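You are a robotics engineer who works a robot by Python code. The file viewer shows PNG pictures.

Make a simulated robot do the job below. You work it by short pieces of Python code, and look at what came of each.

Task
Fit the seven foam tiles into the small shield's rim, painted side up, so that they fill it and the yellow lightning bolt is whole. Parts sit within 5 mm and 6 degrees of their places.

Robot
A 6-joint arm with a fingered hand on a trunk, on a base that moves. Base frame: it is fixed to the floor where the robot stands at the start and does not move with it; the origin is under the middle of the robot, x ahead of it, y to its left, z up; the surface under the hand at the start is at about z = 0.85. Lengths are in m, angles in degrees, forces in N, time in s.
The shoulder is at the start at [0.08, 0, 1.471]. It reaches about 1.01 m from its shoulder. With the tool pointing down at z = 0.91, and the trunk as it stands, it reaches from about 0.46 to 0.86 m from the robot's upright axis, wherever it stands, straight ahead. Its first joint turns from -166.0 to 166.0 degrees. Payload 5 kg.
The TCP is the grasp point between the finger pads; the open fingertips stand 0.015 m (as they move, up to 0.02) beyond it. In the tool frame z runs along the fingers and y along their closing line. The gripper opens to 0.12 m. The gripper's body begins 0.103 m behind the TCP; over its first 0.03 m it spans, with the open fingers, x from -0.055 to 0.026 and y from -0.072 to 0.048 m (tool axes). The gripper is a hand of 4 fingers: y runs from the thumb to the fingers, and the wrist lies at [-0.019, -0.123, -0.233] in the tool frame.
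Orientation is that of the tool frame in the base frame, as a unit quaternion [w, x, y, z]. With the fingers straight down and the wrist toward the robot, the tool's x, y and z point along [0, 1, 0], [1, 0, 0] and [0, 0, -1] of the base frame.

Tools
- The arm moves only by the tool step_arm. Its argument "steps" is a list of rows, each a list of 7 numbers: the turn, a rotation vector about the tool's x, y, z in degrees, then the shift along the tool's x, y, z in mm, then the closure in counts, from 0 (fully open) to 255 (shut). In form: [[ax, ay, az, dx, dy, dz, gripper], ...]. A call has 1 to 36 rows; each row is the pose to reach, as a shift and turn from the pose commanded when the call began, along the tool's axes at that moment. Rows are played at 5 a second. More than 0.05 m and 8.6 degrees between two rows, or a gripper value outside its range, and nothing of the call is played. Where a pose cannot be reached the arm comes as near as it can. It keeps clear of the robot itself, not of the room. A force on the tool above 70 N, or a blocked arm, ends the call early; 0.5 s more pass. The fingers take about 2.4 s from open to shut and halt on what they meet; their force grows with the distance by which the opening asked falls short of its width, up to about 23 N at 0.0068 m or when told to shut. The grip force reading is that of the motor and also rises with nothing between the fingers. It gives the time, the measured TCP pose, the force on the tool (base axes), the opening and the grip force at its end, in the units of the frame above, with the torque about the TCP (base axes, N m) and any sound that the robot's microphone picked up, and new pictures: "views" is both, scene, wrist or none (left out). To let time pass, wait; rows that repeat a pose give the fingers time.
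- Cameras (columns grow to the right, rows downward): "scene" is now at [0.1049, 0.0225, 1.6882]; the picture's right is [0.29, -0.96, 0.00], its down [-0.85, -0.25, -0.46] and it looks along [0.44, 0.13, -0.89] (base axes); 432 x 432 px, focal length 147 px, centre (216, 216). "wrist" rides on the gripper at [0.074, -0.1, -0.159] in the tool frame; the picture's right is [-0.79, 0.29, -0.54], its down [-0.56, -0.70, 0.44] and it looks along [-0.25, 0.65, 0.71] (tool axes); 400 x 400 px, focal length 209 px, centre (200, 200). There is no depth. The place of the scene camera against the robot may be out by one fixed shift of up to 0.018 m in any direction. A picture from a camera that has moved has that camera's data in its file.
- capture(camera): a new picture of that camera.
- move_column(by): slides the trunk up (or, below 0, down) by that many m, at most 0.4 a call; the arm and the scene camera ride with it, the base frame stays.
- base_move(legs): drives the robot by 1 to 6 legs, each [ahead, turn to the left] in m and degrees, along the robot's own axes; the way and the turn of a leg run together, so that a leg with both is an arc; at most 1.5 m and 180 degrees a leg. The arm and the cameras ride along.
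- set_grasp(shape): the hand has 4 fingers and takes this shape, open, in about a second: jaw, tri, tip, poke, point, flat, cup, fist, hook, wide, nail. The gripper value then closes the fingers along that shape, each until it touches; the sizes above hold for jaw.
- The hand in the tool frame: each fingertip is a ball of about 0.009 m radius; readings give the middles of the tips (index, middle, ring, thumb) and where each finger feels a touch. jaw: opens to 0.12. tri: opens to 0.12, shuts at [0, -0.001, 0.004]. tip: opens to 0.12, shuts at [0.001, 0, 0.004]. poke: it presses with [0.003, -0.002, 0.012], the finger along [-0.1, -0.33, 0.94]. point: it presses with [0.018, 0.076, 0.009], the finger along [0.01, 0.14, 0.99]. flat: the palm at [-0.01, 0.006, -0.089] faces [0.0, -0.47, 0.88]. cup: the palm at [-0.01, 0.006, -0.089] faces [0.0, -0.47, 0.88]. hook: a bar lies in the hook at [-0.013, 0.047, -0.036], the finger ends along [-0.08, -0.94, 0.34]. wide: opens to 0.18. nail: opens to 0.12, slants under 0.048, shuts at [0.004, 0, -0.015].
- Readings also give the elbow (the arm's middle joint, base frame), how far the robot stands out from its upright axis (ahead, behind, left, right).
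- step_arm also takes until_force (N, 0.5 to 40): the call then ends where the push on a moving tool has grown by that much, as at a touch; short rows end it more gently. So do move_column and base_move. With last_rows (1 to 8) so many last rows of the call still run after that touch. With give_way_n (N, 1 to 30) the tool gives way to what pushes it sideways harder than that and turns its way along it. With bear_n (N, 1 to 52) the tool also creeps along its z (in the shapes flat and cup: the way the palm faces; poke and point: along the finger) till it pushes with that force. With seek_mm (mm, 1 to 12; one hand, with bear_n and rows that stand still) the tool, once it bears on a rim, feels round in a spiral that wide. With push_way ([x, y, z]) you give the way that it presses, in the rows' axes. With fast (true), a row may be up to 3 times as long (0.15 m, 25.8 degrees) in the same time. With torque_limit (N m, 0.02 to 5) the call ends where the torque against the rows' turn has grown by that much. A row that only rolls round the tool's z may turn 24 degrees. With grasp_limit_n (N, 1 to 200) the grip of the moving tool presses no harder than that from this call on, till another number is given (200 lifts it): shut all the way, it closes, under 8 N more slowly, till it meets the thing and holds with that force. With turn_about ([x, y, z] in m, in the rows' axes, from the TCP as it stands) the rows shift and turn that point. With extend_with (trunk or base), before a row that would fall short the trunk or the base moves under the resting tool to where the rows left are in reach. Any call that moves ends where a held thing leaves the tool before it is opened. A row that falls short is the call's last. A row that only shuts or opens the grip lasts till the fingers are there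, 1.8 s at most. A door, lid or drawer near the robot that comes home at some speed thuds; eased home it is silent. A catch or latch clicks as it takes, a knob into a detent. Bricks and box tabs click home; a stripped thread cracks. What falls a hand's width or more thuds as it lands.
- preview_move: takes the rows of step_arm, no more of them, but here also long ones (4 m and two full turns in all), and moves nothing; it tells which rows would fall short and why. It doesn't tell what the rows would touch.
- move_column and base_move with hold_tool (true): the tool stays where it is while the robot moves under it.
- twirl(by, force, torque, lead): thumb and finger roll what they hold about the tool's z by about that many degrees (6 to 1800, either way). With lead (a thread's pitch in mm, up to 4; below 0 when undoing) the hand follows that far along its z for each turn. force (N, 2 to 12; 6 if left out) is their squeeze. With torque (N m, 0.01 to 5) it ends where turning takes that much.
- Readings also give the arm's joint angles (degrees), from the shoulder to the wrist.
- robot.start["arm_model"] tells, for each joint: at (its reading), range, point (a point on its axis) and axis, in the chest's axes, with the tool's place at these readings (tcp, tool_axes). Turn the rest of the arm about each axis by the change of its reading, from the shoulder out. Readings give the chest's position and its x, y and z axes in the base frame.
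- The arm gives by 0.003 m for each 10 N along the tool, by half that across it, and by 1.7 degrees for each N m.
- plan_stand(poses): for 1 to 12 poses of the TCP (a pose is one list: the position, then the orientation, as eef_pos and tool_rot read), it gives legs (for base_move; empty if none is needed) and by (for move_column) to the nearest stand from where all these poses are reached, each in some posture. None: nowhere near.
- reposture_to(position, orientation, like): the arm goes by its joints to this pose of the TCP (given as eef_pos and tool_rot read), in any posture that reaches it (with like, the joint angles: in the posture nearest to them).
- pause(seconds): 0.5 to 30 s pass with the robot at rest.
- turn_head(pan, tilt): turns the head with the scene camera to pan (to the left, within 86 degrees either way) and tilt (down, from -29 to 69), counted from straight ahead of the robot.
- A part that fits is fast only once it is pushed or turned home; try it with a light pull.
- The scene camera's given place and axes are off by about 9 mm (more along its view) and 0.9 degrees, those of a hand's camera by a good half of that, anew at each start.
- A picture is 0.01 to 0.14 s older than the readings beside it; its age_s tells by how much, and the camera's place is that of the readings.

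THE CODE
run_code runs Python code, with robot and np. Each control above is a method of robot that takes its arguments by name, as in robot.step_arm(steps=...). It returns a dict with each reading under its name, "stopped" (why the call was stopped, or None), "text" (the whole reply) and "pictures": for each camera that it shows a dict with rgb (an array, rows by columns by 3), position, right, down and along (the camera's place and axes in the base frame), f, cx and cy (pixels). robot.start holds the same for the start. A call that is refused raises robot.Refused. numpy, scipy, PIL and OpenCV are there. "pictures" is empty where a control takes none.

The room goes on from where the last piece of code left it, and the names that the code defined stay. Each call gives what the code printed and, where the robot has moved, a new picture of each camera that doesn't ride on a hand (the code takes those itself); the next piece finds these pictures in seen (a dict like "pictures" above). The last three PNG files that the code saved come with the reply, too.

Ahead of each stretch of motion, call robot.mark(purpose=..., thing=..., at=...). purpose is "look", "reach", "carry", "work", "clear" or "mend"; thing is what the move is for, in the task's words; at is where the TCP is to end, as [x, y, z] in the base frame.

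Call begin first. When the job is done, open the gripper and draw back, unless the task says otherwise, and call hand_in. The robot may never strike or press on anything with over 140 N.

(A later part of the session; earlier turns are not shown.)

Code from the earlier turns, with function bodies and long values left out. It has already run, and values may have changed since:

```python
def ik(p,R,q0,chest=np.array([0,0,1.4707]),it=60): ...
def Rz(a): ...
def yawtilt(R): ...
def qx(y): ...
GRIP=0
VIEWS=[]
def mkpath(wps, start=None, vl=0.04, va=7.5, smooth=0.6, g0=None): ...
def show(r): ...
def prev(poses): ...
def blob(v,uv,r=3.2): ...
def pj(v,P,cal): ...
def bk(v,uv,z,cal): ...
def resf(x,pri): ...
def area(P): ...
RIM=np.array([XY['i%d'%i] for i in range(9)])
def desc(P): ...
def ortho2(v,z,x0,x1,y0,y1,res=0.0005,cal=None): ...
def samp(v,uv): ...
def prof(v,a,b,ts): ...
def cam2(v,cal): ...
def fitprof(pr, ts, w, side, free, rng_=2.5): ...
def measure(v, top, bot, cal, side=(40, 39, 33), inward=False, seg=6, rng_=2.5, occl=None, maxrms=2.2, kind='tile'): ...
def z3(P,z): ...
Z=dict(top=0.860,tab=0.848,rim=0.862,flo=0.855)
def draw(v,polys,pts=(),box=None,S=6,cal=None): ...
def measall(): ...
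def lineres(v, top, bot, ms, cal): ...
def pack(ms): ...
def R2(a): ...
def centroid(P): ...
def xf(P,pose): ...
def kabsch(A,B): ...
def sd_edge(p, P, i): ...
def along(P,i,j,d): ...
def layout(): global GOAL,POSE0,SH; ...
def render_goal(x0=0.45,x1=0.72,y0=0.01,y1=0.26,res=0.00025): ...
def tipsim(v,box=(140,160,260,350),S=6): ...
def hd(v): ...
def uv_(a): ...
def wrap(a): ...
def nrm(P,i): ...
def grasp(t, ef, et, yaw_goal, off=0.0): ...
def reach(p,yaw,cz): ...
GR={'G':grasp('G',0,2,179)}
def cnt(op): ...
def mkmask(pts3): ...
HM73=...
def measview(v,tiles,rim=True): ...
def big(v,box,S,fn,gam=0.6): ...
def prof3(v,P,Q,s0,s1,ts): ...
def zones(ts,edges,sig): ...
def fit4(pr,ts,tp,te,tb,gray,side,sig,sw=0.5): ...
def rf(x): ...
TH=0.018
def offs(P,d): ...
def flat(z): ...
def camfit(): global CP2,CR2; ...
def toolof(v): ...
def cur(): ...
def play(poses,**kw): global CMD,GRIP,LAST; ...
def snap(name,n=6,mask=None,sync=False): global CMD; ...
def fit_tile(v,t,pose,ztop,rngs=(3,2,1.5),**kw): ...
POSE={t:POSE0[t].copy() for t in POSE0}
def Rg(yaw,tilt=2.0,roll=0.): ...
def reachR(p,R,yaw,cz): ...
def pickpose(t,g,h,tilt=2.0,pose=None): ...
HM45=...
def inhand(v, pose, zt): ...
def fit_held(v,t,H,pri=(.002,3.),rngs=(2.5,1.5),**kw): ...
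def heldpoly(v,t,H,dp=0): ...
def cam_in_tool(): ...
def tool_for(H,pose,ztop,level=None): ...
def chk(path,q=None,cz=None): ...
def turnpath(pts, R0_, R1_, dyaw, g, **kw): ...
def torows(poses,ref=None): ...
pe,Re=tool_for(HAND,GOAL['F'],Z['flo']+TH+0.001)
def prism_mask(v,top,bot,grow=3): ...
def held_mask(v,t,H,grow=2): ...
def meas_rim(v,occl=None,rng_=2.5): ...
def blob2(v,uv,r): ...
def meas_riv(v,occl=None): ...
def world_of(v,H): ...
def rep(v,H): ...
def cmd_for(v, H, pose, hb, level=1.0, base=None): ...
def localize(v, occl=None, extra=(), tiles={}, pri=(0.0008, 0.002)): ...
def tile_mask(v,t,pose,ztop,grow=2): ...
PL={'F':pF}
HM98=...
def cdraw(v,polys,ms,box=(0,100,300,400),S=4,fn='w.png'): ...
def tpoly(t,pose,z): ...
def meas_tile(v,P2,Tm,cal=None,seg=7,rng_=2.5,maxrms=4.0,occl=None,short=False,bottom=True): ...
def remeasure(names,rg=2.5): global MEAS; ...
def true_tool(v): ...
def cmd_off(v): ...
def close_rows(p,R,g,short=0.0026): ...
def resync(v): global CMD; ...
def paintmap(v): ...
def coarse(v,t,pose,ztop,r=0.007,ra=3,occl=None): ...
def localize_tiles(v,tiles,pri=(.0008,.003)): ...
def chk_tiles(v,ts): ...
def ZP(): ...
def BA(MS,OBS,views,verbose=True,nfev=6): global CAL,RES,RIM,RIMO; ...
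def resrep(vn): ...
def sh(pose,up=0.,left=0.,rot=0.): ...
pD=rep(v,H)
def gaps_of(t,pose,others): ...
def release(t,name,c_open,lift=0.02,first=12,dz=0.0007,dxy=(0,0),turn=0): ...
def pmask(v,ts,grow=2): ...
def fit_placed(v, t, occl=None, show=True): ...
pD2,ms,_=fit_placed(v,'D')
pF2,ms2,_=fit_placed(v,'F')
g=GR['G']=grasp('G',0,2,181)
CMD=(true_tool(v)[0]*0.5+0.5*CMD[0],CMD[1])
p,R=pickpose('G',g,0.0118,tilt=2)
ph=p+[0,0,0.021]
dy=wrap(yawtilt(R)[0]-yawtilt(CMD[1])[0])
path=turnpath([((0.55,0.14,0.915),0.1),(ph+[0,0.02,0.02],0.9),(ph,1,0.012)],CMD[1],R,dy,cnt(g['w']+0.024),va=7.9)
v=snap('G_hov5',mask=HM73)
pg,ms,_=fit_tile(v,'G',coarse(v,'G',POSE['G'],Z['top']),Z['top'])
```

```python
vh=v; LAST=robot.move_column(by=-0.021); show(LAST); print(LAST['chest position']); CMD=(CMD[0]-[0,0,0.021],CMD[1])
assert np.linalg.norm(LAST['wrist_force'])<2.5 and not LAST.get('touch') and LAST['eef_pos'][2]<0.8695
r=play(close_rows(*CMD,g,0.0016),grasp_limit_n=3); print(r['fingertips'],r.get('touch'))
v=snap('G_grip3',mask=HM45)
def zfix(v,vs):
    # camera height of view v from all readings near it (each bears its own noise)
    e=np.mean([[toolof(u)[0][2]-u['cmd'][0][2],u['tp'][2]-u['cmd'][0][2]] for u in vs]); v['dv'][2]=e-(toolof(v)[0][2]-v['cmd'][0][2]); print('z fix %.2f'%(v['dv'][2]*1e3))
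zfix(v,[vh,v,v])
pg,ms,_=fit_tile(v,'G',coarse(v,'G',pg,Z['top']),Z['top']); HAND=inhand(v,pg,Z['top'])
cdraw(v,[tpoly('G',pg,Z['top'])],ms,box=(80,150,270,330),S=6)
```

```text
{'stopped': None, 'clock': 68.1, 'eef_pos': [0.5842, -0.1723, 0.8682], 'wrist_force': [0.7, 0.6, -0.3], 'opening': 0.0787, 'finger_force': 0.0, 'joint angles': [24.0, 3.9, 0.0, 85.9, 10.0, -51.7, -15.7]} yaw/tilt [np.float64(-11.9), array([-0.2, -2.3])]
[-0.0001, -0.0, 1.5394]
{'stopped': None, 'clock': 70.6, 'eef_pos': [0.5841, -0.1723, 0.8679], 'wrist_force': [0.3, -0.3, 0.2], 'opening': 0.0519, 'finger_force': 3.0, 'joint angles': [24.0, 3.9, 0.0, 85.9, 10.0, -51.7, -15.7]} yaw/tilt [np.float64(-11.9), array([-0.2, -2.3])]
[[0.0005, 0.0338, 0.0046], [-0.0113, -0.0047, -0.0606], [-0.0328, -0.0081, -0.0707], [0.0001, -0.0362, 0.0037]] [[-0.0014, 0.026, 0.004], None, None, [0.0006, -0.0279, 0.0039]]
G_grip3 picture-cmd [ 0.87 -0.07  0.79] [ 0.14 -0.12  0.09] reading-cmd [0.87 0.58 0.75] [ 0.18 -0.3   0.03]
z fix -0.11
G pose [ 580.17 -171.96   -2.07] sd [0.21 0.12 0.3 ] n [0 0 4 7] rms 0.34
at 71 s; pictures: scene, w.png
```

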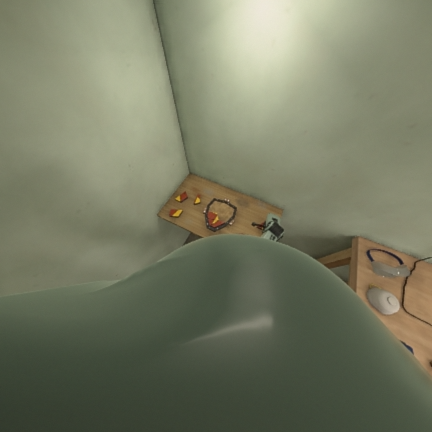

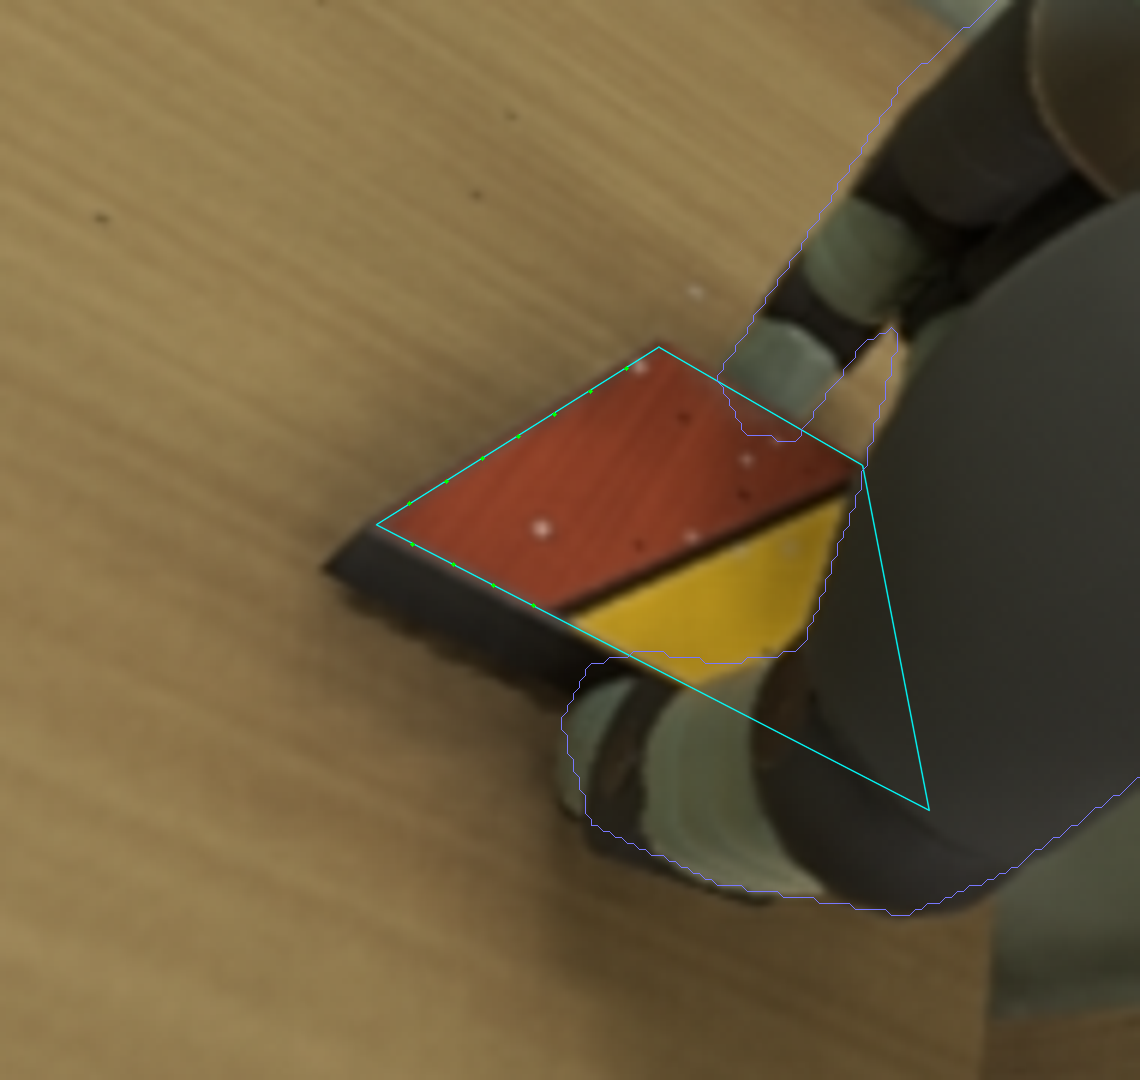

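```python
tg=sh(GOAL['G'],2.0,0.3); gaps_of('G',tg,PL)
ph,Rh=tool_for(HAND,sh(tg,2.5),ZP()+0.025); ph=ph-cmd_off(v); print(ph,yawtilt(Rh))
robot.mark(purpose='carry',thing='foam tile G (right of third row)',at=(ph-[0.0025,0,0.011]).tolist())
dy=(yawtilt(Rh)[0]-yawtilt(CMD[1])[0])%360
path=turnpath([(CMD[0]+[0,0.003,0.025],0.02,0.013),((0.59,-0.09,0.908),0.25),((0.585,0.05,0.91),0.7),(ph,1)],CMD[1],Rh,dy,GRIP,va=7.9); chk(path[-8:],q=np.array([-5,35,0,45,30,-105,-135.])); prev(path)
assert robot.preview_move(steps=torows(path))['text'].startswith('every')
r=play(path); print(r.get('touch'))
v=snap('G_over',mask=HM45)
def assess(v,t,H,others,rngs=(3.5,2,1.5)):
    H,ms=fit_held(v,t,H,pri=(.002,1.0),rngs=rngs,short=True); hm=held_mask(v,t,H)
    localize(v,hm|pmask(v,others),pri=(.002,.006)); pt=rep(v,H); polys=[heldpoly(v,t,H),z3(RIM,Z['rim'])]; est={}
    for o in others:
        ps_,m2,sd=fit_placed(v,o,hm); ms=ms+m2; est[o]=ps_; polys.append(tpoly(o,PL[o],ZP())); print('   was',np.round(PL[o]*[1e3,1e3,1],2))
    gaps_of(t,pt,PL); cdraw(v,polys,ms,box=(30,130,290,390),S=5)
    return H,pt,est
H,pt,est=assess(v,'G',HAND,'FD'); print(tg)
```

```text
gaps {'G0-F': 1.9, 'G1-F': 1.4, 'G0-rim3': 2.5, 'G3-rim3': 2.5, 'G1-D': 1.9, 'G2-D': 2.7}
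[0.55423584 0.10742037 0.90384197] (np.float64(-178.85025637985703), array([-0.20316445,  2.09024116]))
[[   0.58     0.06     0.909  133.      42.      28.    -107.    -133.       0.   ]
 [   0.576    0.067    0.908  141.      38.      25.    -108.    -139.       0.   ]
 [   0.572    0.075    0.907  148.      36.      22.    -109.    -145.       0.   ]
 [   0.568    0.083    0.906  156.      33.      18.    -109.    -151.       0.   ]
 [   0.563    0.09     0.906  164.      31.      15.    -110.    -156.       0.   ]
 [   0.559    0.098    0.905  171.      30.      12.    -111.    -162.       0.   ]
 [   0.556    0.104    0.904  178.      30.       9.    -111.    -167.       0.   ]
 [   0.554    0.107    0.904 -179.      31.       7.    -112.    -169.       0.   ]]
28 every row is in reach
fingertips at the last pose, as now bent (base frame): [[0.522, 0.108, 0.901], [0.561, 0.12, 0.965], [0.565, 0.142, 0.975], [0.591, 0.109, 0.899]]
{'stopped': None, 'clock': 76.7, 'eef_pos': [0.5559, 0.1086, 0.9043], 'wrist_force': [0.5, 0.9, -0.1], 'opening': 0.0493, 'finger_force': 1.1, 'joint angles': [-12.1, 43.0, 0.0, 30.6, 7.5, -112.1, -168.4]} yaw/tilt [np.float64(-179.0), array([-0.1,  2.2])]
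[[-0.0003, 0.0259, 0.0054], None, None, [0.0009, -0.0277, 0.0036]]
G_over picture-cmd [ 1.29 -0.73 -0.36] [-0.16  0.02 -0.13] reading-cmd [1.66 1.18 0.46] [ 0.1   0.1  -0.18]
held shift [-0.22 -0.53  0.    0.07 -0.06 -0.54] n [0 0 5 7] rms 0.40
dv [ 0.64  0.21  0.17 -0.68  2.21 -2.74] n 33 31 6 rms 0.95
tile at [559.95 106.79 905.8 ] yaw -169.77 normal [-0.03 -0.12] bottom over floor 25.4
few F 0
   was [ 500.72  146.87 -148.26]
few D 2
   was [544.78 178.05  -0.89]
gaps {'G0-F': 4.9, 'G1-F': 4.9, 'G0-rim3': 3.8, 'G3-rim3': 3.2, 'G1-D': 3.5, 'G2-D': 5.0}
[   0.55667586    0.10704535 -169.12395967]
at 77 s; pictures: scene, w.png
```

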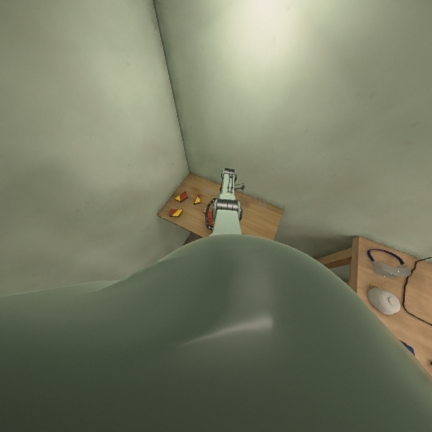

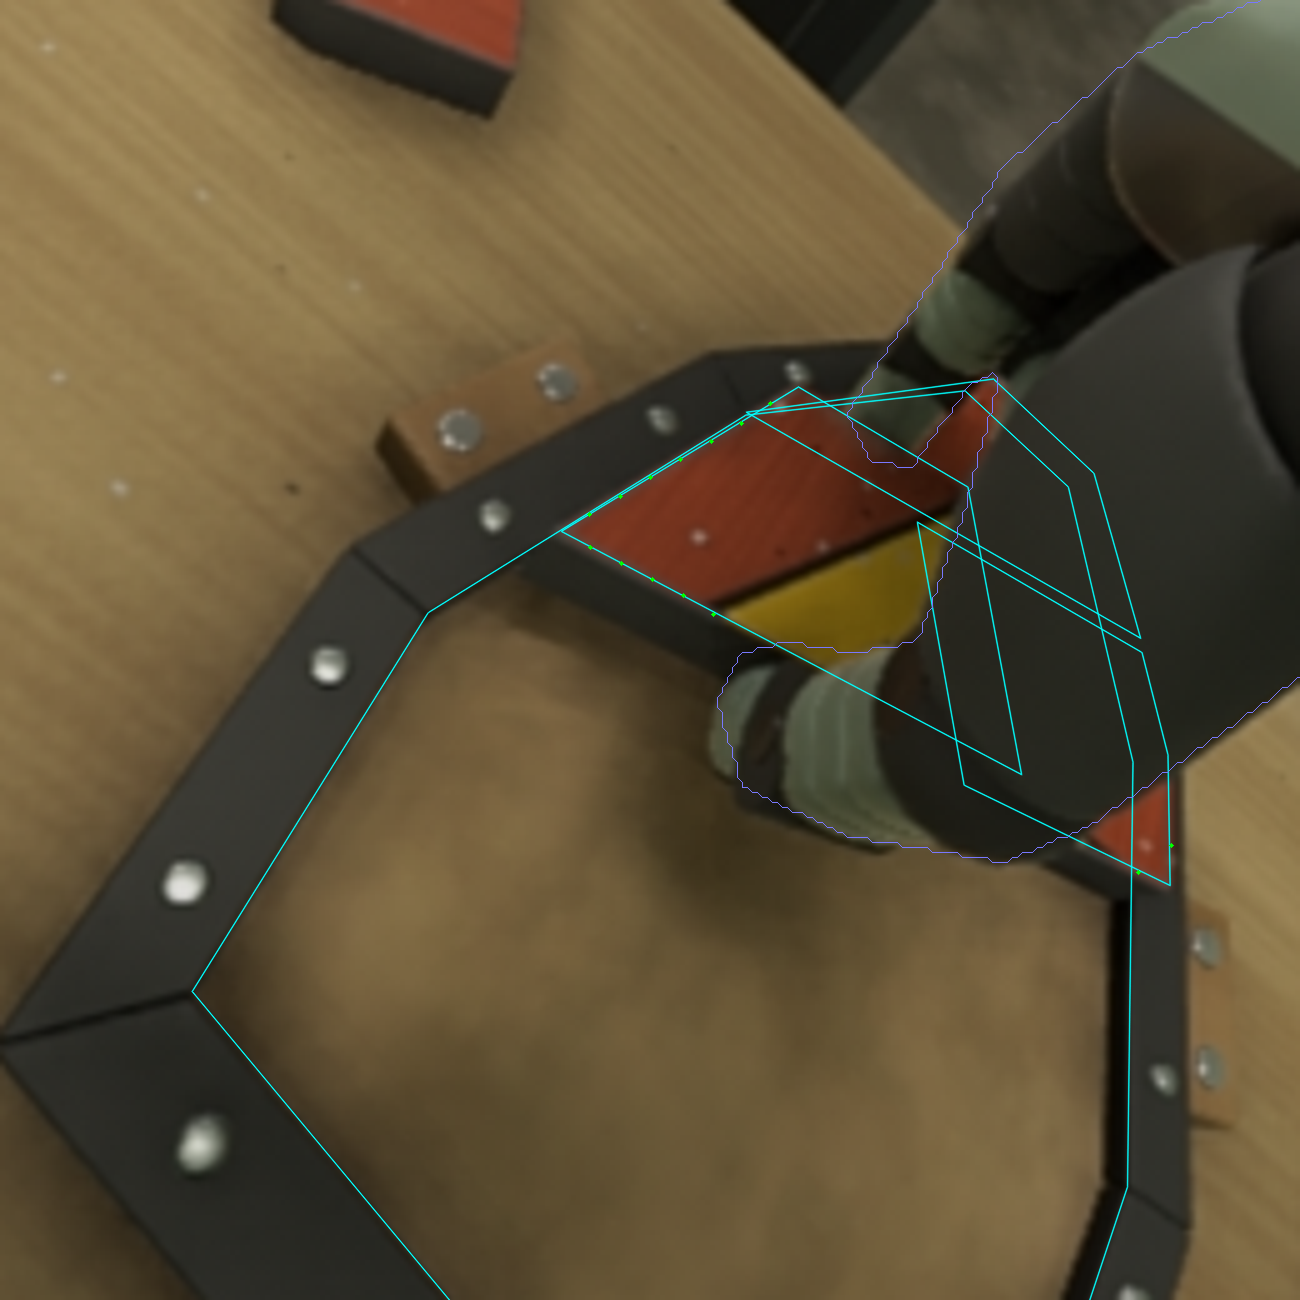

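```python
def ZP(): return Z['ptop']
HB=lambda hb: hb+Z['top']-Z['tab']-TH-0.0009+0.0009   # underside height, in the terms of cmd_for
pa,Ra=cmd_for(v,H,sh(tg,1.0),0.0205,0.5); pc,Rc=cmd_for(v,H,tg,0.0158,0.5); print(pc)
path=mkpath([(pa,Ra,GRIP,0.004),(pc,Rc,GRIP,0.003)],smooth=0.45); prev(path)
r=play(path); print(r.get('touch'))
v=snap('G_in',mask=HM45)
H,pt,est=assess(v,'G',H,'FD',rngs=(2.5,1.5)); print(tg)
```

```text
[0.55095392 0.10760705 0.89420644]
5 every row is in reach
fingertips at the last pose, as now bent (base frame): [[0.518, 0.107, 0.891], [0.558, 0.12, 0.951], [0.561, 0.142, 0.96], [0.589, 0.109, 0.889]]
{'stopped': None, 'clock': 77.8, 'eef_pos': [0.5519, 0.1085, 0.8947], 'wrist_force': [-0.8, 0.4, 5.8], 'opening': 0.0494, 'finger_force': 0.7, 'joint angles': [-12.3, 42.3, 0.0, 30.6, 7.3, -111.2, -168.8]} yaw/tilt [np.float64(-178.5), array([-0. ,  1.9])]
[[0.0033, 0.0343, 0.0142], None, None, [0.0007, -0.0286, 0.004]]
G_in picture-cmd [ 0.42 -0.69  1.95] [ 0.16 -0.34 -0.3 ] reading-cmd [0.95 0.89 0.49] [ 0.25 -0.16 -0.34]
held shift [-0.01  0.01  0.    0.1  -0.02 -0.09] n [0 0 5 7] rms 0.37
dv [ 0.11  0.22 -0.13 -3.1  -0.17 -1.28] n 29 35 5 rms 1.04
tile at [555.79 106.89 897.77] yaw -169.46 normal [-0.56 -0.37] bottom over floor 17.4
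few F 0
   was [ 500.72  146.87 -148.26]
D pose [544.35 178.28  -1.62] sd [0.9  0.41 1.88] n [2 0 0 0 3] rms 0.45
   was [544.78 178.05  -0.89]
gaps {'G0-F': 0.9, 'G1-F': 0.6, 'G0-rim3': 2.0, 'G3-rim3': 1.8, 'G1-D': 1.5, 'G2-D': 2.6}
[   0.55667586    0.10704535 -169.12395967]
at 78 s; pictures: scene, w.png
```

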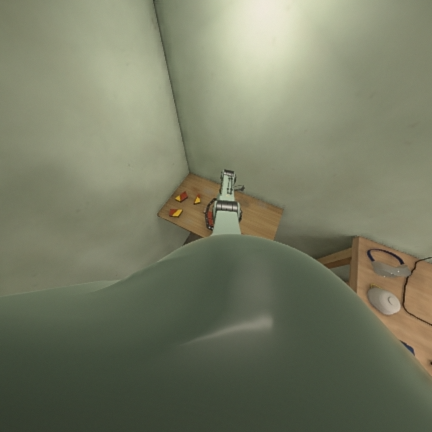

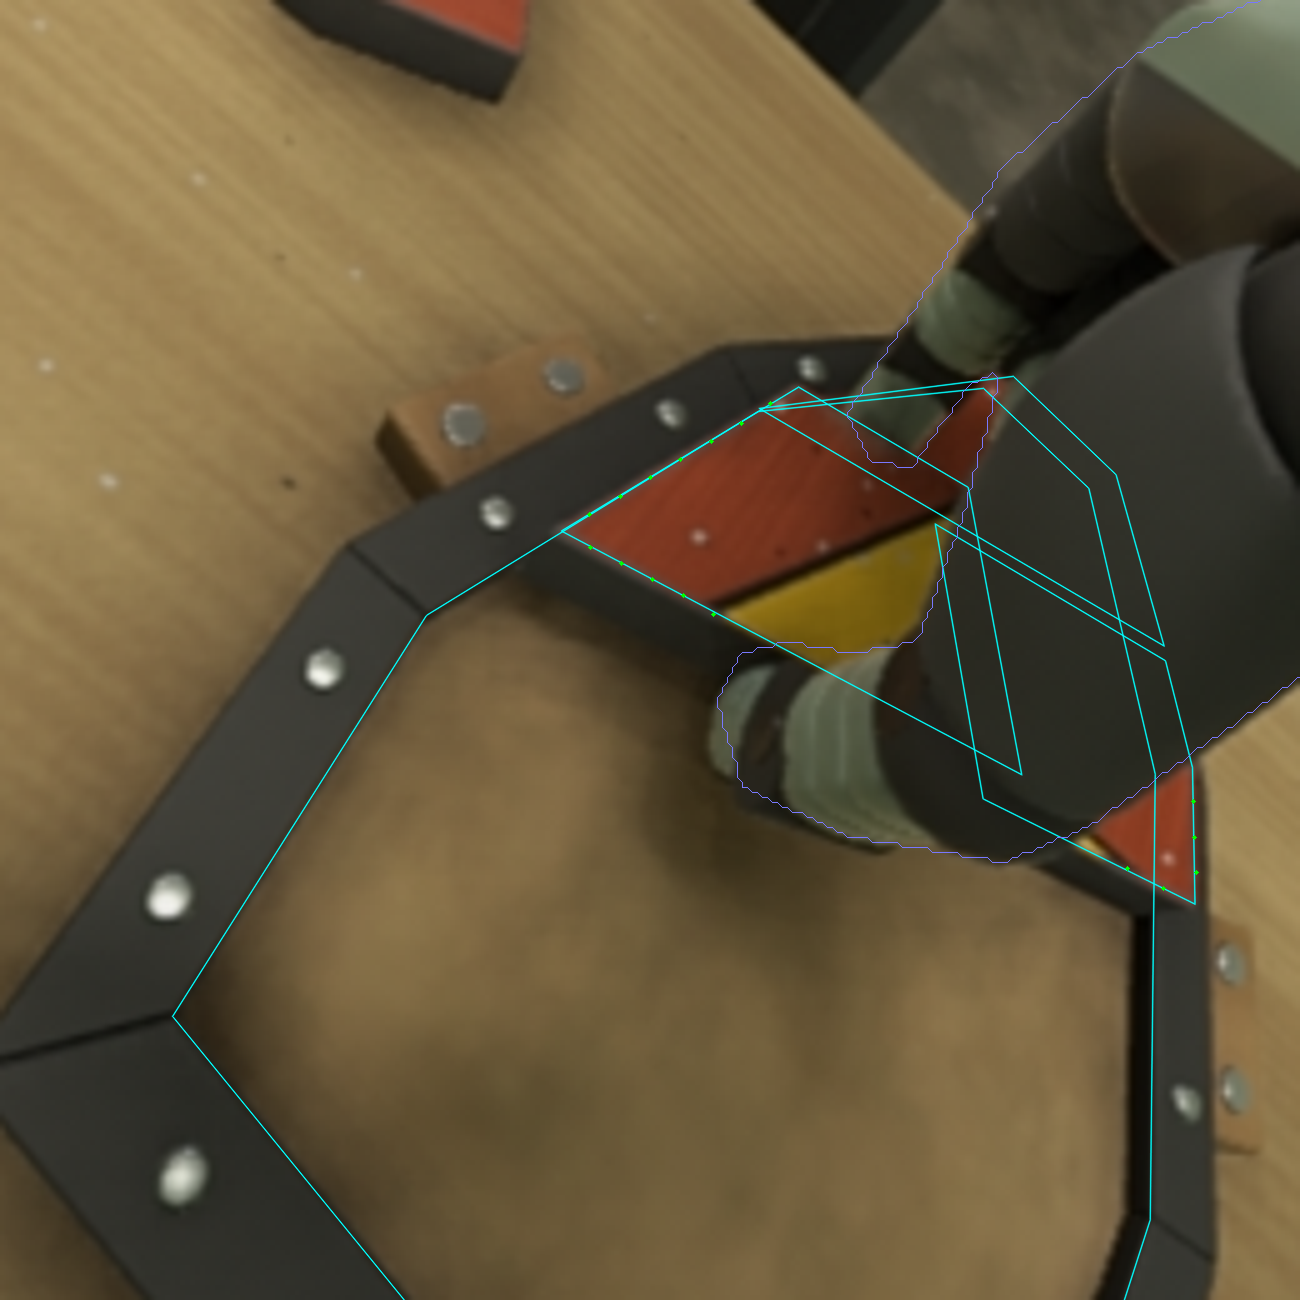

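```python
p0,Rc=CMD; robot.mark(purpose='clear',thing='foam tile G (right of third row)',at=(p0+[0,0,0.022]).tolist())
r=play([(p0+[0,0,0.0003],Rc,GRIP-12),(p0+[0,0,0.002],Rc,GRIP-30),(p0+[0,0,0.004],Rc,100)])
LAST=robot.move_column(by=0.02); show(LAST); print(LAST['chest position']); CMD=(CMD[0]+[0,0,0.02],CMD[1])
v=snap('G_done',mask=HM73); PL['G']=pt.copy()
localize(v,pmask(v,'FDG'),pri=(.002,.006)); ms=[]; est={}
for t in 'GFD':
    est[t],m2,_=fit_placed(v,t); ms+=m2; print('   was',np.round(PL[t]*[1e3,1e3,1],2))
gaps_of('G',est['G'],PL)
cdraw(v,[tpoly('G',est['G'],ZP()),tpoly('F',PL['F'],ZP()),tpoly('D',PL['D'],ZP())],ms,box=(60,150,290,340),S=5)
```

```text
{'stopped': None, 'clock': 79.9, 'eef_pos': [0.5516, 0.1094, 0.8984], 'wrist_force': [-1.3, 0.3, -0.2], 'opening': 0.0729, 'finger_force': 0.0, 'joint angles': [-12.4, 41.5, 0.0, 32.9, 7.4, -112.4, -168.6]} yaw/tilt [np.float64(-178.7), array([-0.1,  1.7])]
{'stopped': None, 'clock': 80.8, 'eef_pos': [0.5517, 0.1091, 0.9182], 'wrist_force': [0.0, -0.4, -0.5], 'opening': 0.073, 'finger_force': 0.2, 'joint angles': [-12.4, 41.7, 0.0, 32.1, 7.3, -111.9, -168.6]} yaw/tilt [np.float64(-178.7), array([-0.1,  1.9])]
[0.0004, 0.0003, 1.558]
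G_done picture-cmd [ 0.74  1.5  -0.66] [ 0.07 -0.44 -0.33] reading-cmd [ 0.75  1.49 -0.01] [ 0.17 -0.24 -0.5 ]
dv [-0.08  0.5   1.77  0.5  -5.74  1.18] n 29 35 5 rms 1.03
G pose [ 556.08  107.07 -169.64] sd [0.15 0.14 0.26] n [4 2 6 6] rms 0.53
   was [ 555.79  106.89 -169.46]
F pose [ 499.3   147.09 -148.09] sd [0.93 1.04 0.97] n [3 0 0 1] rms 0.09
   was [ 500.72  146.87 -148.26]
few D 0
   was [544.78 178.05  -0.89]
gaps {'G0-F': 1.1, 'G1-F': 1.0, 'G0-rim3': 2.4, 'G3-rim3': 1.9, 'G1-D': 1.4, 'G2-D': 2.8}
at 81 s; pictures: scene, w.png
```

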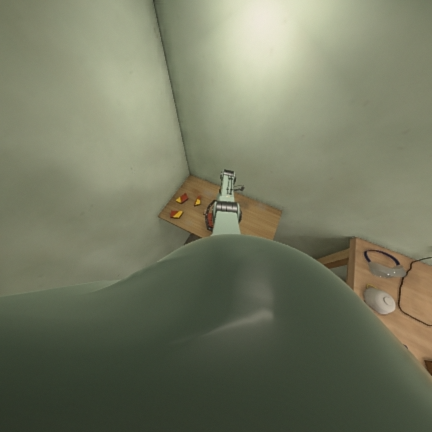

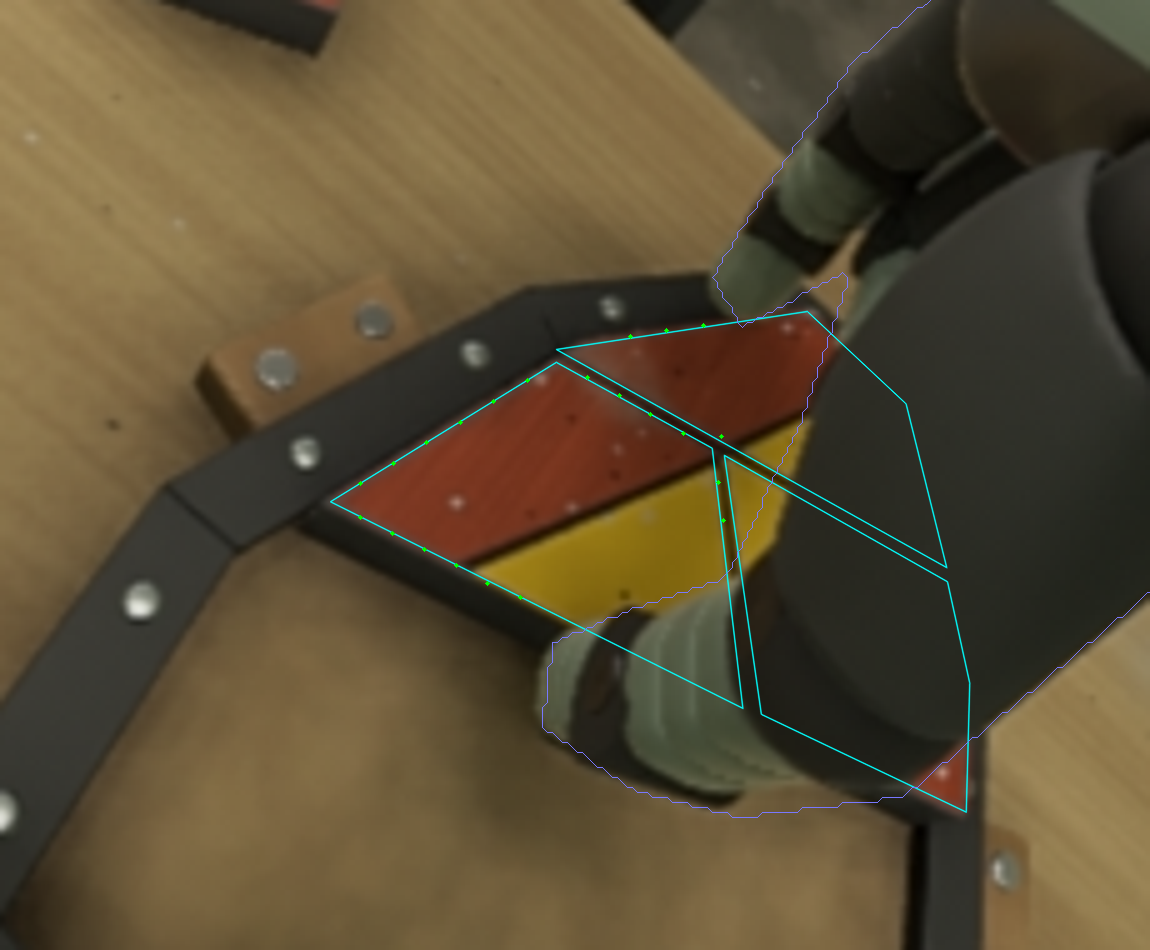

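```python
PL['G']=est['G'].copy()
for yg,roll in ((5,0),(1,0),(5,10),(1,10),(3,15)):
    g=grasp('E',4,2,yg); s=''
    for z in (0.868,0.89,0.9):
        q,e=ik(np.r_[xf(g['c'],POSE['E']),z],Rg(wrap(g['a']),0.5,roll),np.array([20,15,0,75,30,-110,-125.]),np.array([0,0,1.558]),it=100); s+=' | %s q4 %3.0f q6 %4.0f q7 %4.0f'%('ok' if e<1e-3 else 'NO',q[3],q[5],q[6])
    print(yg,roll,g['info'],s)
```

```text
5 0 fric 0 1 margins [35.8 48.5] [40.6 56.7]  | ok q4  73 q6 -111 q7 -130 | ok q4  78 q6 -114 q7 -128 | NO q4  80 q6 -115 q7 -127
1 0 fric 6 6 margins [38.3 46.1] [42.9 54.3]  | ok q4  75 q6 -110 q7 -127 | ok q4  79 q6 -113 q7 -125 | ok q4  81 q6 -115 q7 -124
5 10 fric 0 1 margins [35.8 48.5] [40.6 56.7]  | ok q4  65 q6 -113 q7 -125 | NO q4  70 q6 -115 q7 -123 | NO q4  72 q6 -115 q7 -122
1 10 fric 6 6 margins [38.3 46.1] [42.9 54.3]  | ok q4  66 q6 -112 q7 -122 | NO q4  71 q6 -115 q7 -120 | NO q4  73 q6 -115 q7 -119
3 15 fric 3 3 margins [37.1 47.3] [41.8 55.5]  | ok q4  60 q6 -113 q7 -121 | NO q4  65 q6 -115 q7 -119 | NO q4  68 q6 -115 q7 -118
at 81 s; pictures: none, as the robot has not moved
```

```python
g=GR['E']=grasp('E',4,2,3); print(g); resync(v)
p,R=pickpose('E',g,0.0125,tilt=0.7); ph=p+[0,0,0.024]; dy=wrap(yawtilt(R)[0]-yawtilt(CMD[1])[0]); print(p,dy)
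path=turnpath([((0.515,0.04,0.908),0.55),((0.475,-0.025,0.899),0.9),(ph,1,0.025)],CMD[1],R,dy,cnt(g['w']+0.024),va=7.9); chk(path); prev(path+[(p,R,GRIP)])
assert robot.preview_move(steps=torows(path))['text'].startswith('every')
robot.mark(purpose='reach',thing='foam tile E (right of second row)',at=p.tolist())
r=play(path)
v=snap('E_hov',mask=HM73)
pe,ms,_=fit_tile(v,'E',coarse(v,'E',POSE['E'],Z['top']),Z['top']); print(POSE['E'])
cdraw(v,[tpoly('E',pe,Z['top'])],ms,box=(80,150,270,330),S=6)
```

```text
{'c': array([-0.00026998,  0.00069057]), 'a': np.float64(113.24953457835736), 'w': np.float64(0.051990277622464304), 'info': 'fric 3 3 margins [37.1 47.3] [41.8 55.5]'}
[ 0.44013206 -0.04502896  0.86783859] -68.5451425064598
[[   0.549    0.103    0.917  179.      33.       8.    -112.    -167.       0.   ]
 [   0.542    0.091    0.915  172.      39.      11.    -114.    -162.       0.   ]
 [   0.534    0.076    0.913  164.      45.      15.    -115.    -156.       1.9  ]
 [   0.527    0.062    0.911  156.      50.      18.    -115.    -150.       5.7  ]
 [   0.519    0.047    0.909  148.      55.      21.    -115.    -145.       6.   ]
 [   0.509    0.03     0.907  141.      60.      24.    -115.    -140.       5.   ]
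 [   0.496    0.009    0.904  133.      65.      26.    -115.    -135.       2.8  ]
 [   0.483   -0.011    0.901  125.      69.      27.    -115.    -131.       0.   ]
 [   0.466   -0.029    0.897  119.      74.      29.    -114.    -128.       0.   ]
 [   0.449   -0.04     0.894  115.      77.      29.    -114.    -127.       0.   ]
 [   0.44    -0.045    0.892  113.      79.      29.    -114.    -127.       0.   ]]
12 would fall short: row 4, 5, 6, 7, 8 (row 4: joint 5 at its end (1 is at the shoulder); short by 0.017 m and 8.0 degrees; another posture of the arm reaches the last pose; with extend_with the robot looks for a place from which the rows are in reach)
fingertips at the last pose, as now bent (base frame): [[0.422, -0.003, 0.864], [0.452, -0.046, 0.924], [0.474, -0.04, 0.934], [0.458, -0.087, 0.864]]
Traceback (most recent call last):
  File "code61", line 5, in <module>
    assert robot.preview_move(steps=torows(path))['text'].startswith('every')
           ~~~~~~~~~~~~~~~~~~~~~~~~~~~~~~~~~~~~~~~~~~~~~~~~~~~~~~~~~^^^^^^^^^
AssertionError
at 81 s; pictures: scene
```

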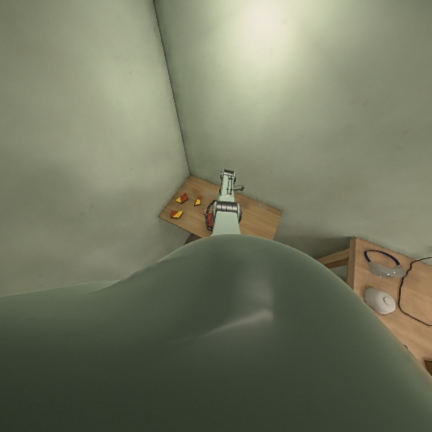

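```python
path=turnpath([((0.53,0.04,0.905),0.62),((0.48,-0.025,0.897),0.93),(ph,1,0.025)],CMD[1],R,dy,cnt(g['w']+0.024),va=7.9); chk(path); prev(path+[(p,R,GRIP)])
assert robot.preview_move(steps=torows(path))['text'].startswith('every')
robot.mark(purpose='reach',thing='foam tile E (right of second row)',at=p.tolist())
r=play(path)
v=snap('E_hov',mask=HM73)
pe,ms,_=fit_tile(v,'E',coarse(v,'E',POSE['E'],Z['top']),Z['top']); print(POSE['E'])
cdraw(v,[tpoly('E',pe,Z['top'])],ms,box=(80,150,270,330),S=6)
```

```text
[[   0.55     0.104    0.917  179.      32.       8.    -112.    -167.       0.   ]
 [   0.547    0.094    0.915  172.      36.      11.    -113.    -162.       0.   ]
 [   0.543    0.082    0.913  165.      40.      14.    -113.    -157.       0.   ]
 [   0.539    0.07     0.911  158.      44.      17.    -113.    -152.       0.   ]
 [   0.536    0.058    0.908  150.      48.      20.    -113.    -147.       0.   ]
 [   0.531    0.045    0.906  143.      52.      23.    -113.    -141.       0.   ]
 [   0.52     0.027    0.903  135.      58.      25.    -113.    -137.       0.   ]
 [   0.503    0.005    0.901  128.      64.      27.    -113.    -132.       0.   ]
 [   0.485   -0.016    0.898  121.      69.      29.    -113.    -129.       0.   ]
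 [   0.466   -0.032    0.895  117.      74.      29.    -113.    -127.       0.   ]
 [   0.448   -0.041    0.893  114.      77.      29.    -114.    -127.       0.   ]
 [   0.44    -0.045    0.892  113.      79.      29.    -114.    -127.       0.   ]]
13 every row is in reach
fingertips at the last pose, as now bent (base frame): [[0.422, -0.003, 0.864], [0.452, -0.046, 0.924], [0.474, -0.04, 0.934], [0.458, -0.087, 0.864]]
{'stopped': None, 'clock': 83.7, 'eef_pos': [0.4417, -0.0454, 0.891], 'wrist_force': [0.2, -0.8, 0.6], 'opening': 0.0762, 'finger_force': 0.0, 'joint angles': [19.7, 10.7, 0.0, 78.9, 29.4, -113.9, -126.7]} yaw/tilt [np.float64(113.1), array([ 0.5, -0.1])]
E_hov picture-cmd [ 0.21 -1.19 -0.7 ] [-0.13 -0.26 -0.02] reading-cmd [ 1.57 -0.37 -0.84] [-0.15 -0.41 -0.18]
E pose [440.06 -47.74  -0.02] sd [0.1  0.09 0.19] n [0 0 8 6 6] rms 0.25
[ 0.44011829 -0.04632575  0.        ]
at 84 s; pictures: scene, w.png
```

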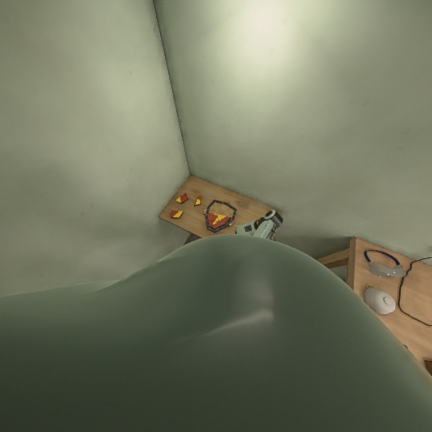

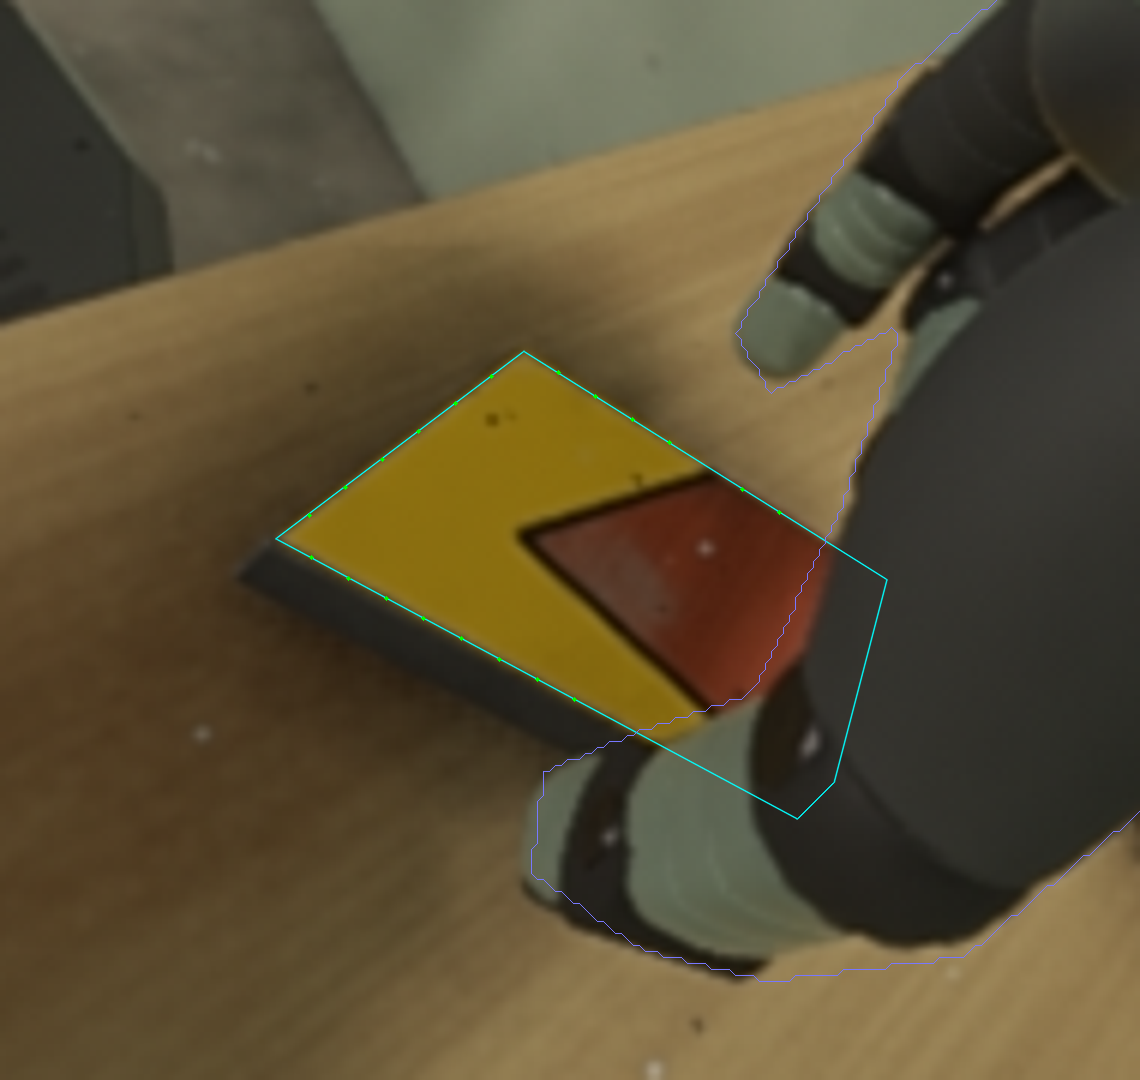

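```python
def pick(t,g,vh,pose,name,h=0.013,tilt=0.7,short=0.0016,mask=None):
    global HAND
    off=cmd_off(vh); off[2]=(toolof(vh)[0][2]+vh['tp'][2])/2-vh['cmd'][0][2]
    p,R=pickpose(t,g,h,tilt,pose); p=p-off
    r=play(mkpath([(p,R,GRIP)],vl=0.012))
    assert np.linalg.norm(r['wrist_force'])<2.5 and not r.get('touch') and r['eef_pos'][2]<Z['tab']+h+0.0045+0.002
    r=play(close_rows(p,R,g,short),grasp_limit_n=3); print(r['fingertips'],r.get('touch'))
    v=snap(name,mask=HM45 if mask is None else mask); zfix(v,[vh,v,v])
    pq,ms,_=fit_tile(v,t,coarse(v,t,pose,Z['top']),Z['top']); HAND=inhand(v,pq,Z['top'])
    cdraw(v,[tpoly(t,pq,Z['top'])],ms,box=(80,150,270,330),S=6); return v,pq
v,pe2=pick('E',g,v,pe,'E_grip')
```

```text
{'stopped': None, 'clock': 84.8, 'eef_pos': [0.4398, -0.0443, 0.8684], 'wrist_force': [0.6, 0.0, 0.1], 'opening': 0.0762, 'finger_force': 0.0, 'joint angles': [19.6, 11.1, 0.0, 74.4, 28.5, -110.5, -128.7]} yaw/tilt [np.float64(113.3), array([0.4, 0.1])]
{'stopped': None, 'clock': 86.9, 'eef_pos': [0.44, -0.0442, 0.8686], 'wrist_force': [-0.5, 0.0, -0.7], 'opening': 0.0487, 'finger_force': 2.6, 'joint angles': [19.6, 11.1, 0.0, 74.5, 28.5, -110.4, -128.7]} yaw/tilt [np.float64(113.3), array([ 0.5, -0. ])]
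[[-0.0004, 0.0317, 0.0056], [-0.0125, -0.0045, -0.0576], [-0.0329, -0.0086, -0.0667], [0.0002, -0.0368, 0.004]] [[-0.0001, 0.0249, 0.0049], None, None, [-0.0002, -0.0271, 0.0042]]
E_grip picture-cmd [-1.24  0.99 -0.48] [-0.22 -0.22  0.01] reading-cmd [ 0.14  1.06 -0.51] [-0.17 -0.3   0.08]
z fix -0.11
E pose [438.93 -46.29   0.23] sd [0.12 0.15 0.26] n [0 0 6 6 2] rms 0.12
at 87 s; pictures: scene, w.png
```

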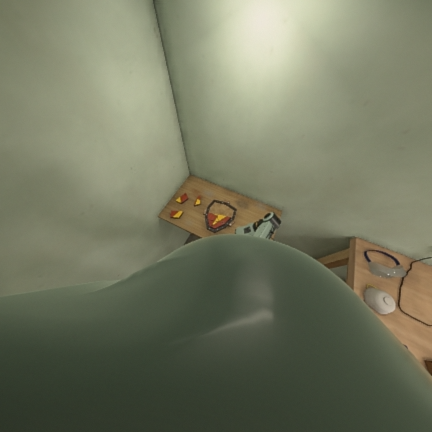

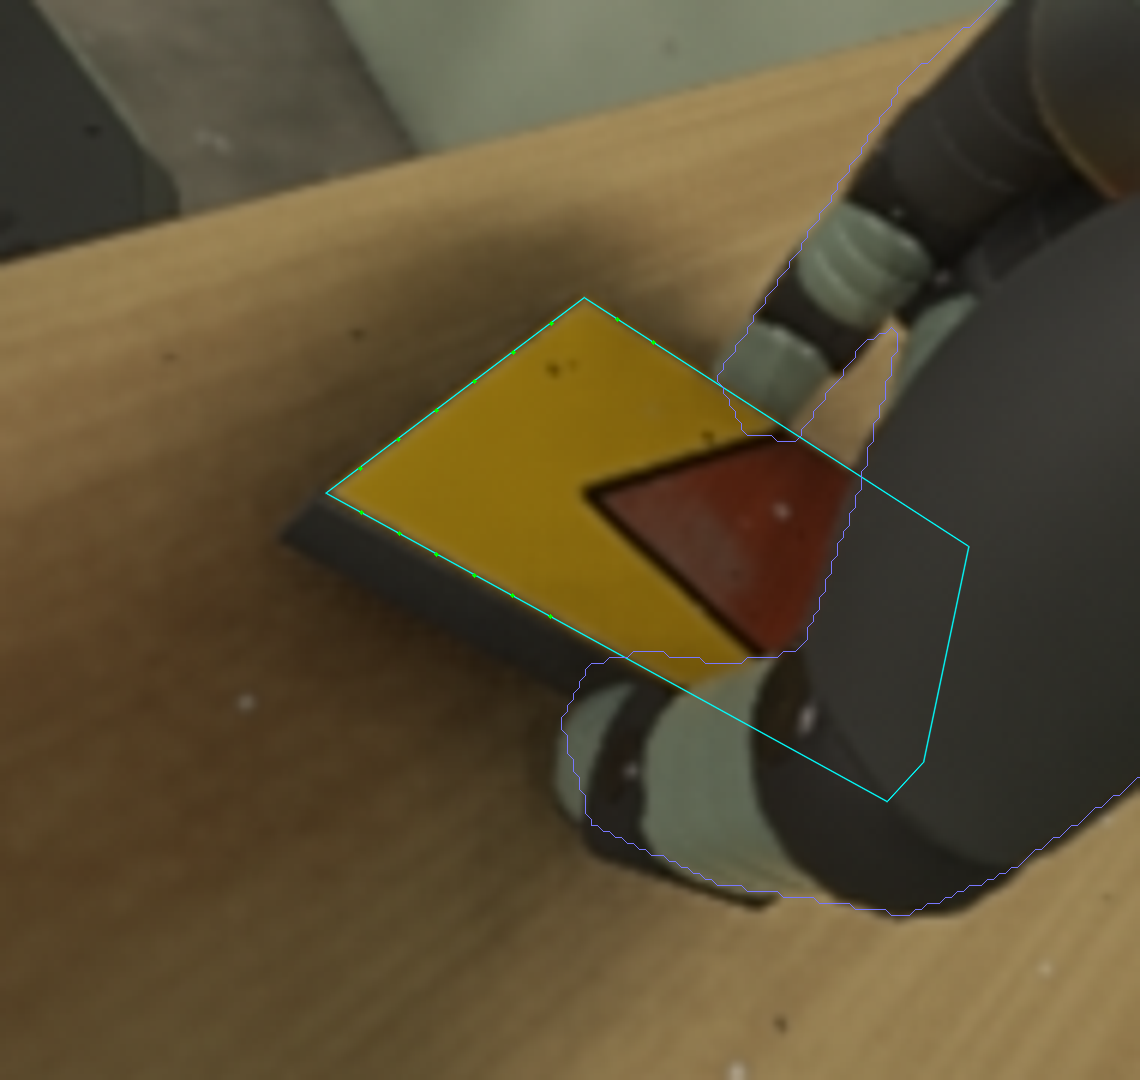

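```python
def carry(t,name,tg,via,dy=None,hover=0.025,vname=None,mask=None):
    ph,Rh=tool_for(HAND,tg,ZP()+hover); ph=ph-cmd_off(VIEWS[-1]); print(ph,yawtilt(Rh))
    d=wrap(yawtilt(Rh)[0]-yawtilt(CMD[1])[0]) if dy is None else dy(yawtilt(Rh)[0]-yawtilt(CMD[1])[0])
    path=turnpath(via+[(ph,1,0.03)],CMD[1],Rh,d,GRIP,va=7.9); pv=robot.preview_move(steps=torows(path))['text']; print(len(path),pv.split('\n')[0])
    assert pv.startswith('every')
    robot.mark(purpose='carry',thing=name,at=(ph-[0.003,0,0.011]).tolist())
    r=play(path); print(r.get('touch'))
    return snap(vname or t+'_over',mask=HM45 if mask is None else mask)
v=carry('E','foam tile E (right of second row)',sh(GOAL['E'],4,1.0),[(CMD[0]+[0.002,0,0.022],0.02,0.012),((0.485,-0.025,0.91),0.25),((0.575,0.07,0.912),0.8)])
H,pt,est=assess(v,'E',HAND,'FDG')
```

```text
[0.61214522 0.10049924 0.90580085] (np.float64(2.7644147625927844), array([-0.09398719, -0.41329399]))
17 every row is in reach
{'stopped': None, 'clock': 90.8, 'eef_pos': [0.6118, 0.1013, 0.9076], 'wrist_force': [-1.1, -0.4, 0.4], 'opening': 0.0464, 'finger_force': 1.0, 'joint angles': [-10.5, 4.7, 0.0, 89.0, -6.0, -56.1, 9.6]} yaw/tilt [np.float64(2.6), array([-0.1, -1. ])]
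[[-0.0006, 0.0254, 0.0047], None, None, [0.0012, -0.0282, 0.0038]]
E_over picture-cmd [ 0.49 -0.06  1.47] [ 0.14 -0.55 -0.18] reading-cmd [-0.35  0.8   1.8 ] [-0.04 -0.56 -0.17]
held shift [-0.5  -0.15 -0.12 -0.21  0.93 -0.44] n [0 0 6 6 2] rms 0.36
dv [ 0.46  0.3  -0.06 -4.01 -2.15 -6.66] n 24 32 6 rms 0.39
tile at [609.9  100.69 907.96] yaw -110.67 normal [0.72 0.33] bottom over floor 27.6
F pose [ 500.9   146.51 -148.45] sd [0.04 0.1  0.06] n [10  0  0 18] rms 0.48
   was [ 500.72  146.87 -148.26]
D pose [545.31 177.72  -1.1 ] sd [0.04 0.05 0.09] n [ 6  8 14  3  5] rms 0.88
   was [544.78 178.05  -0.89]
G pose [ 556.51  106.96 -170.49] sd [0.09 0.16 0.21] n [5 3 7 6] rms 0.91
   was [ 556.08  107.07 -169.64]
gaps {'G2-E': 4.5, 'G3-E': 5.0, 'E2-rim3': 3.7, 'E1-rim2': 1.1, 'E0-rim2': 0.8}
at 91 s; pictures: scene, w.png
```

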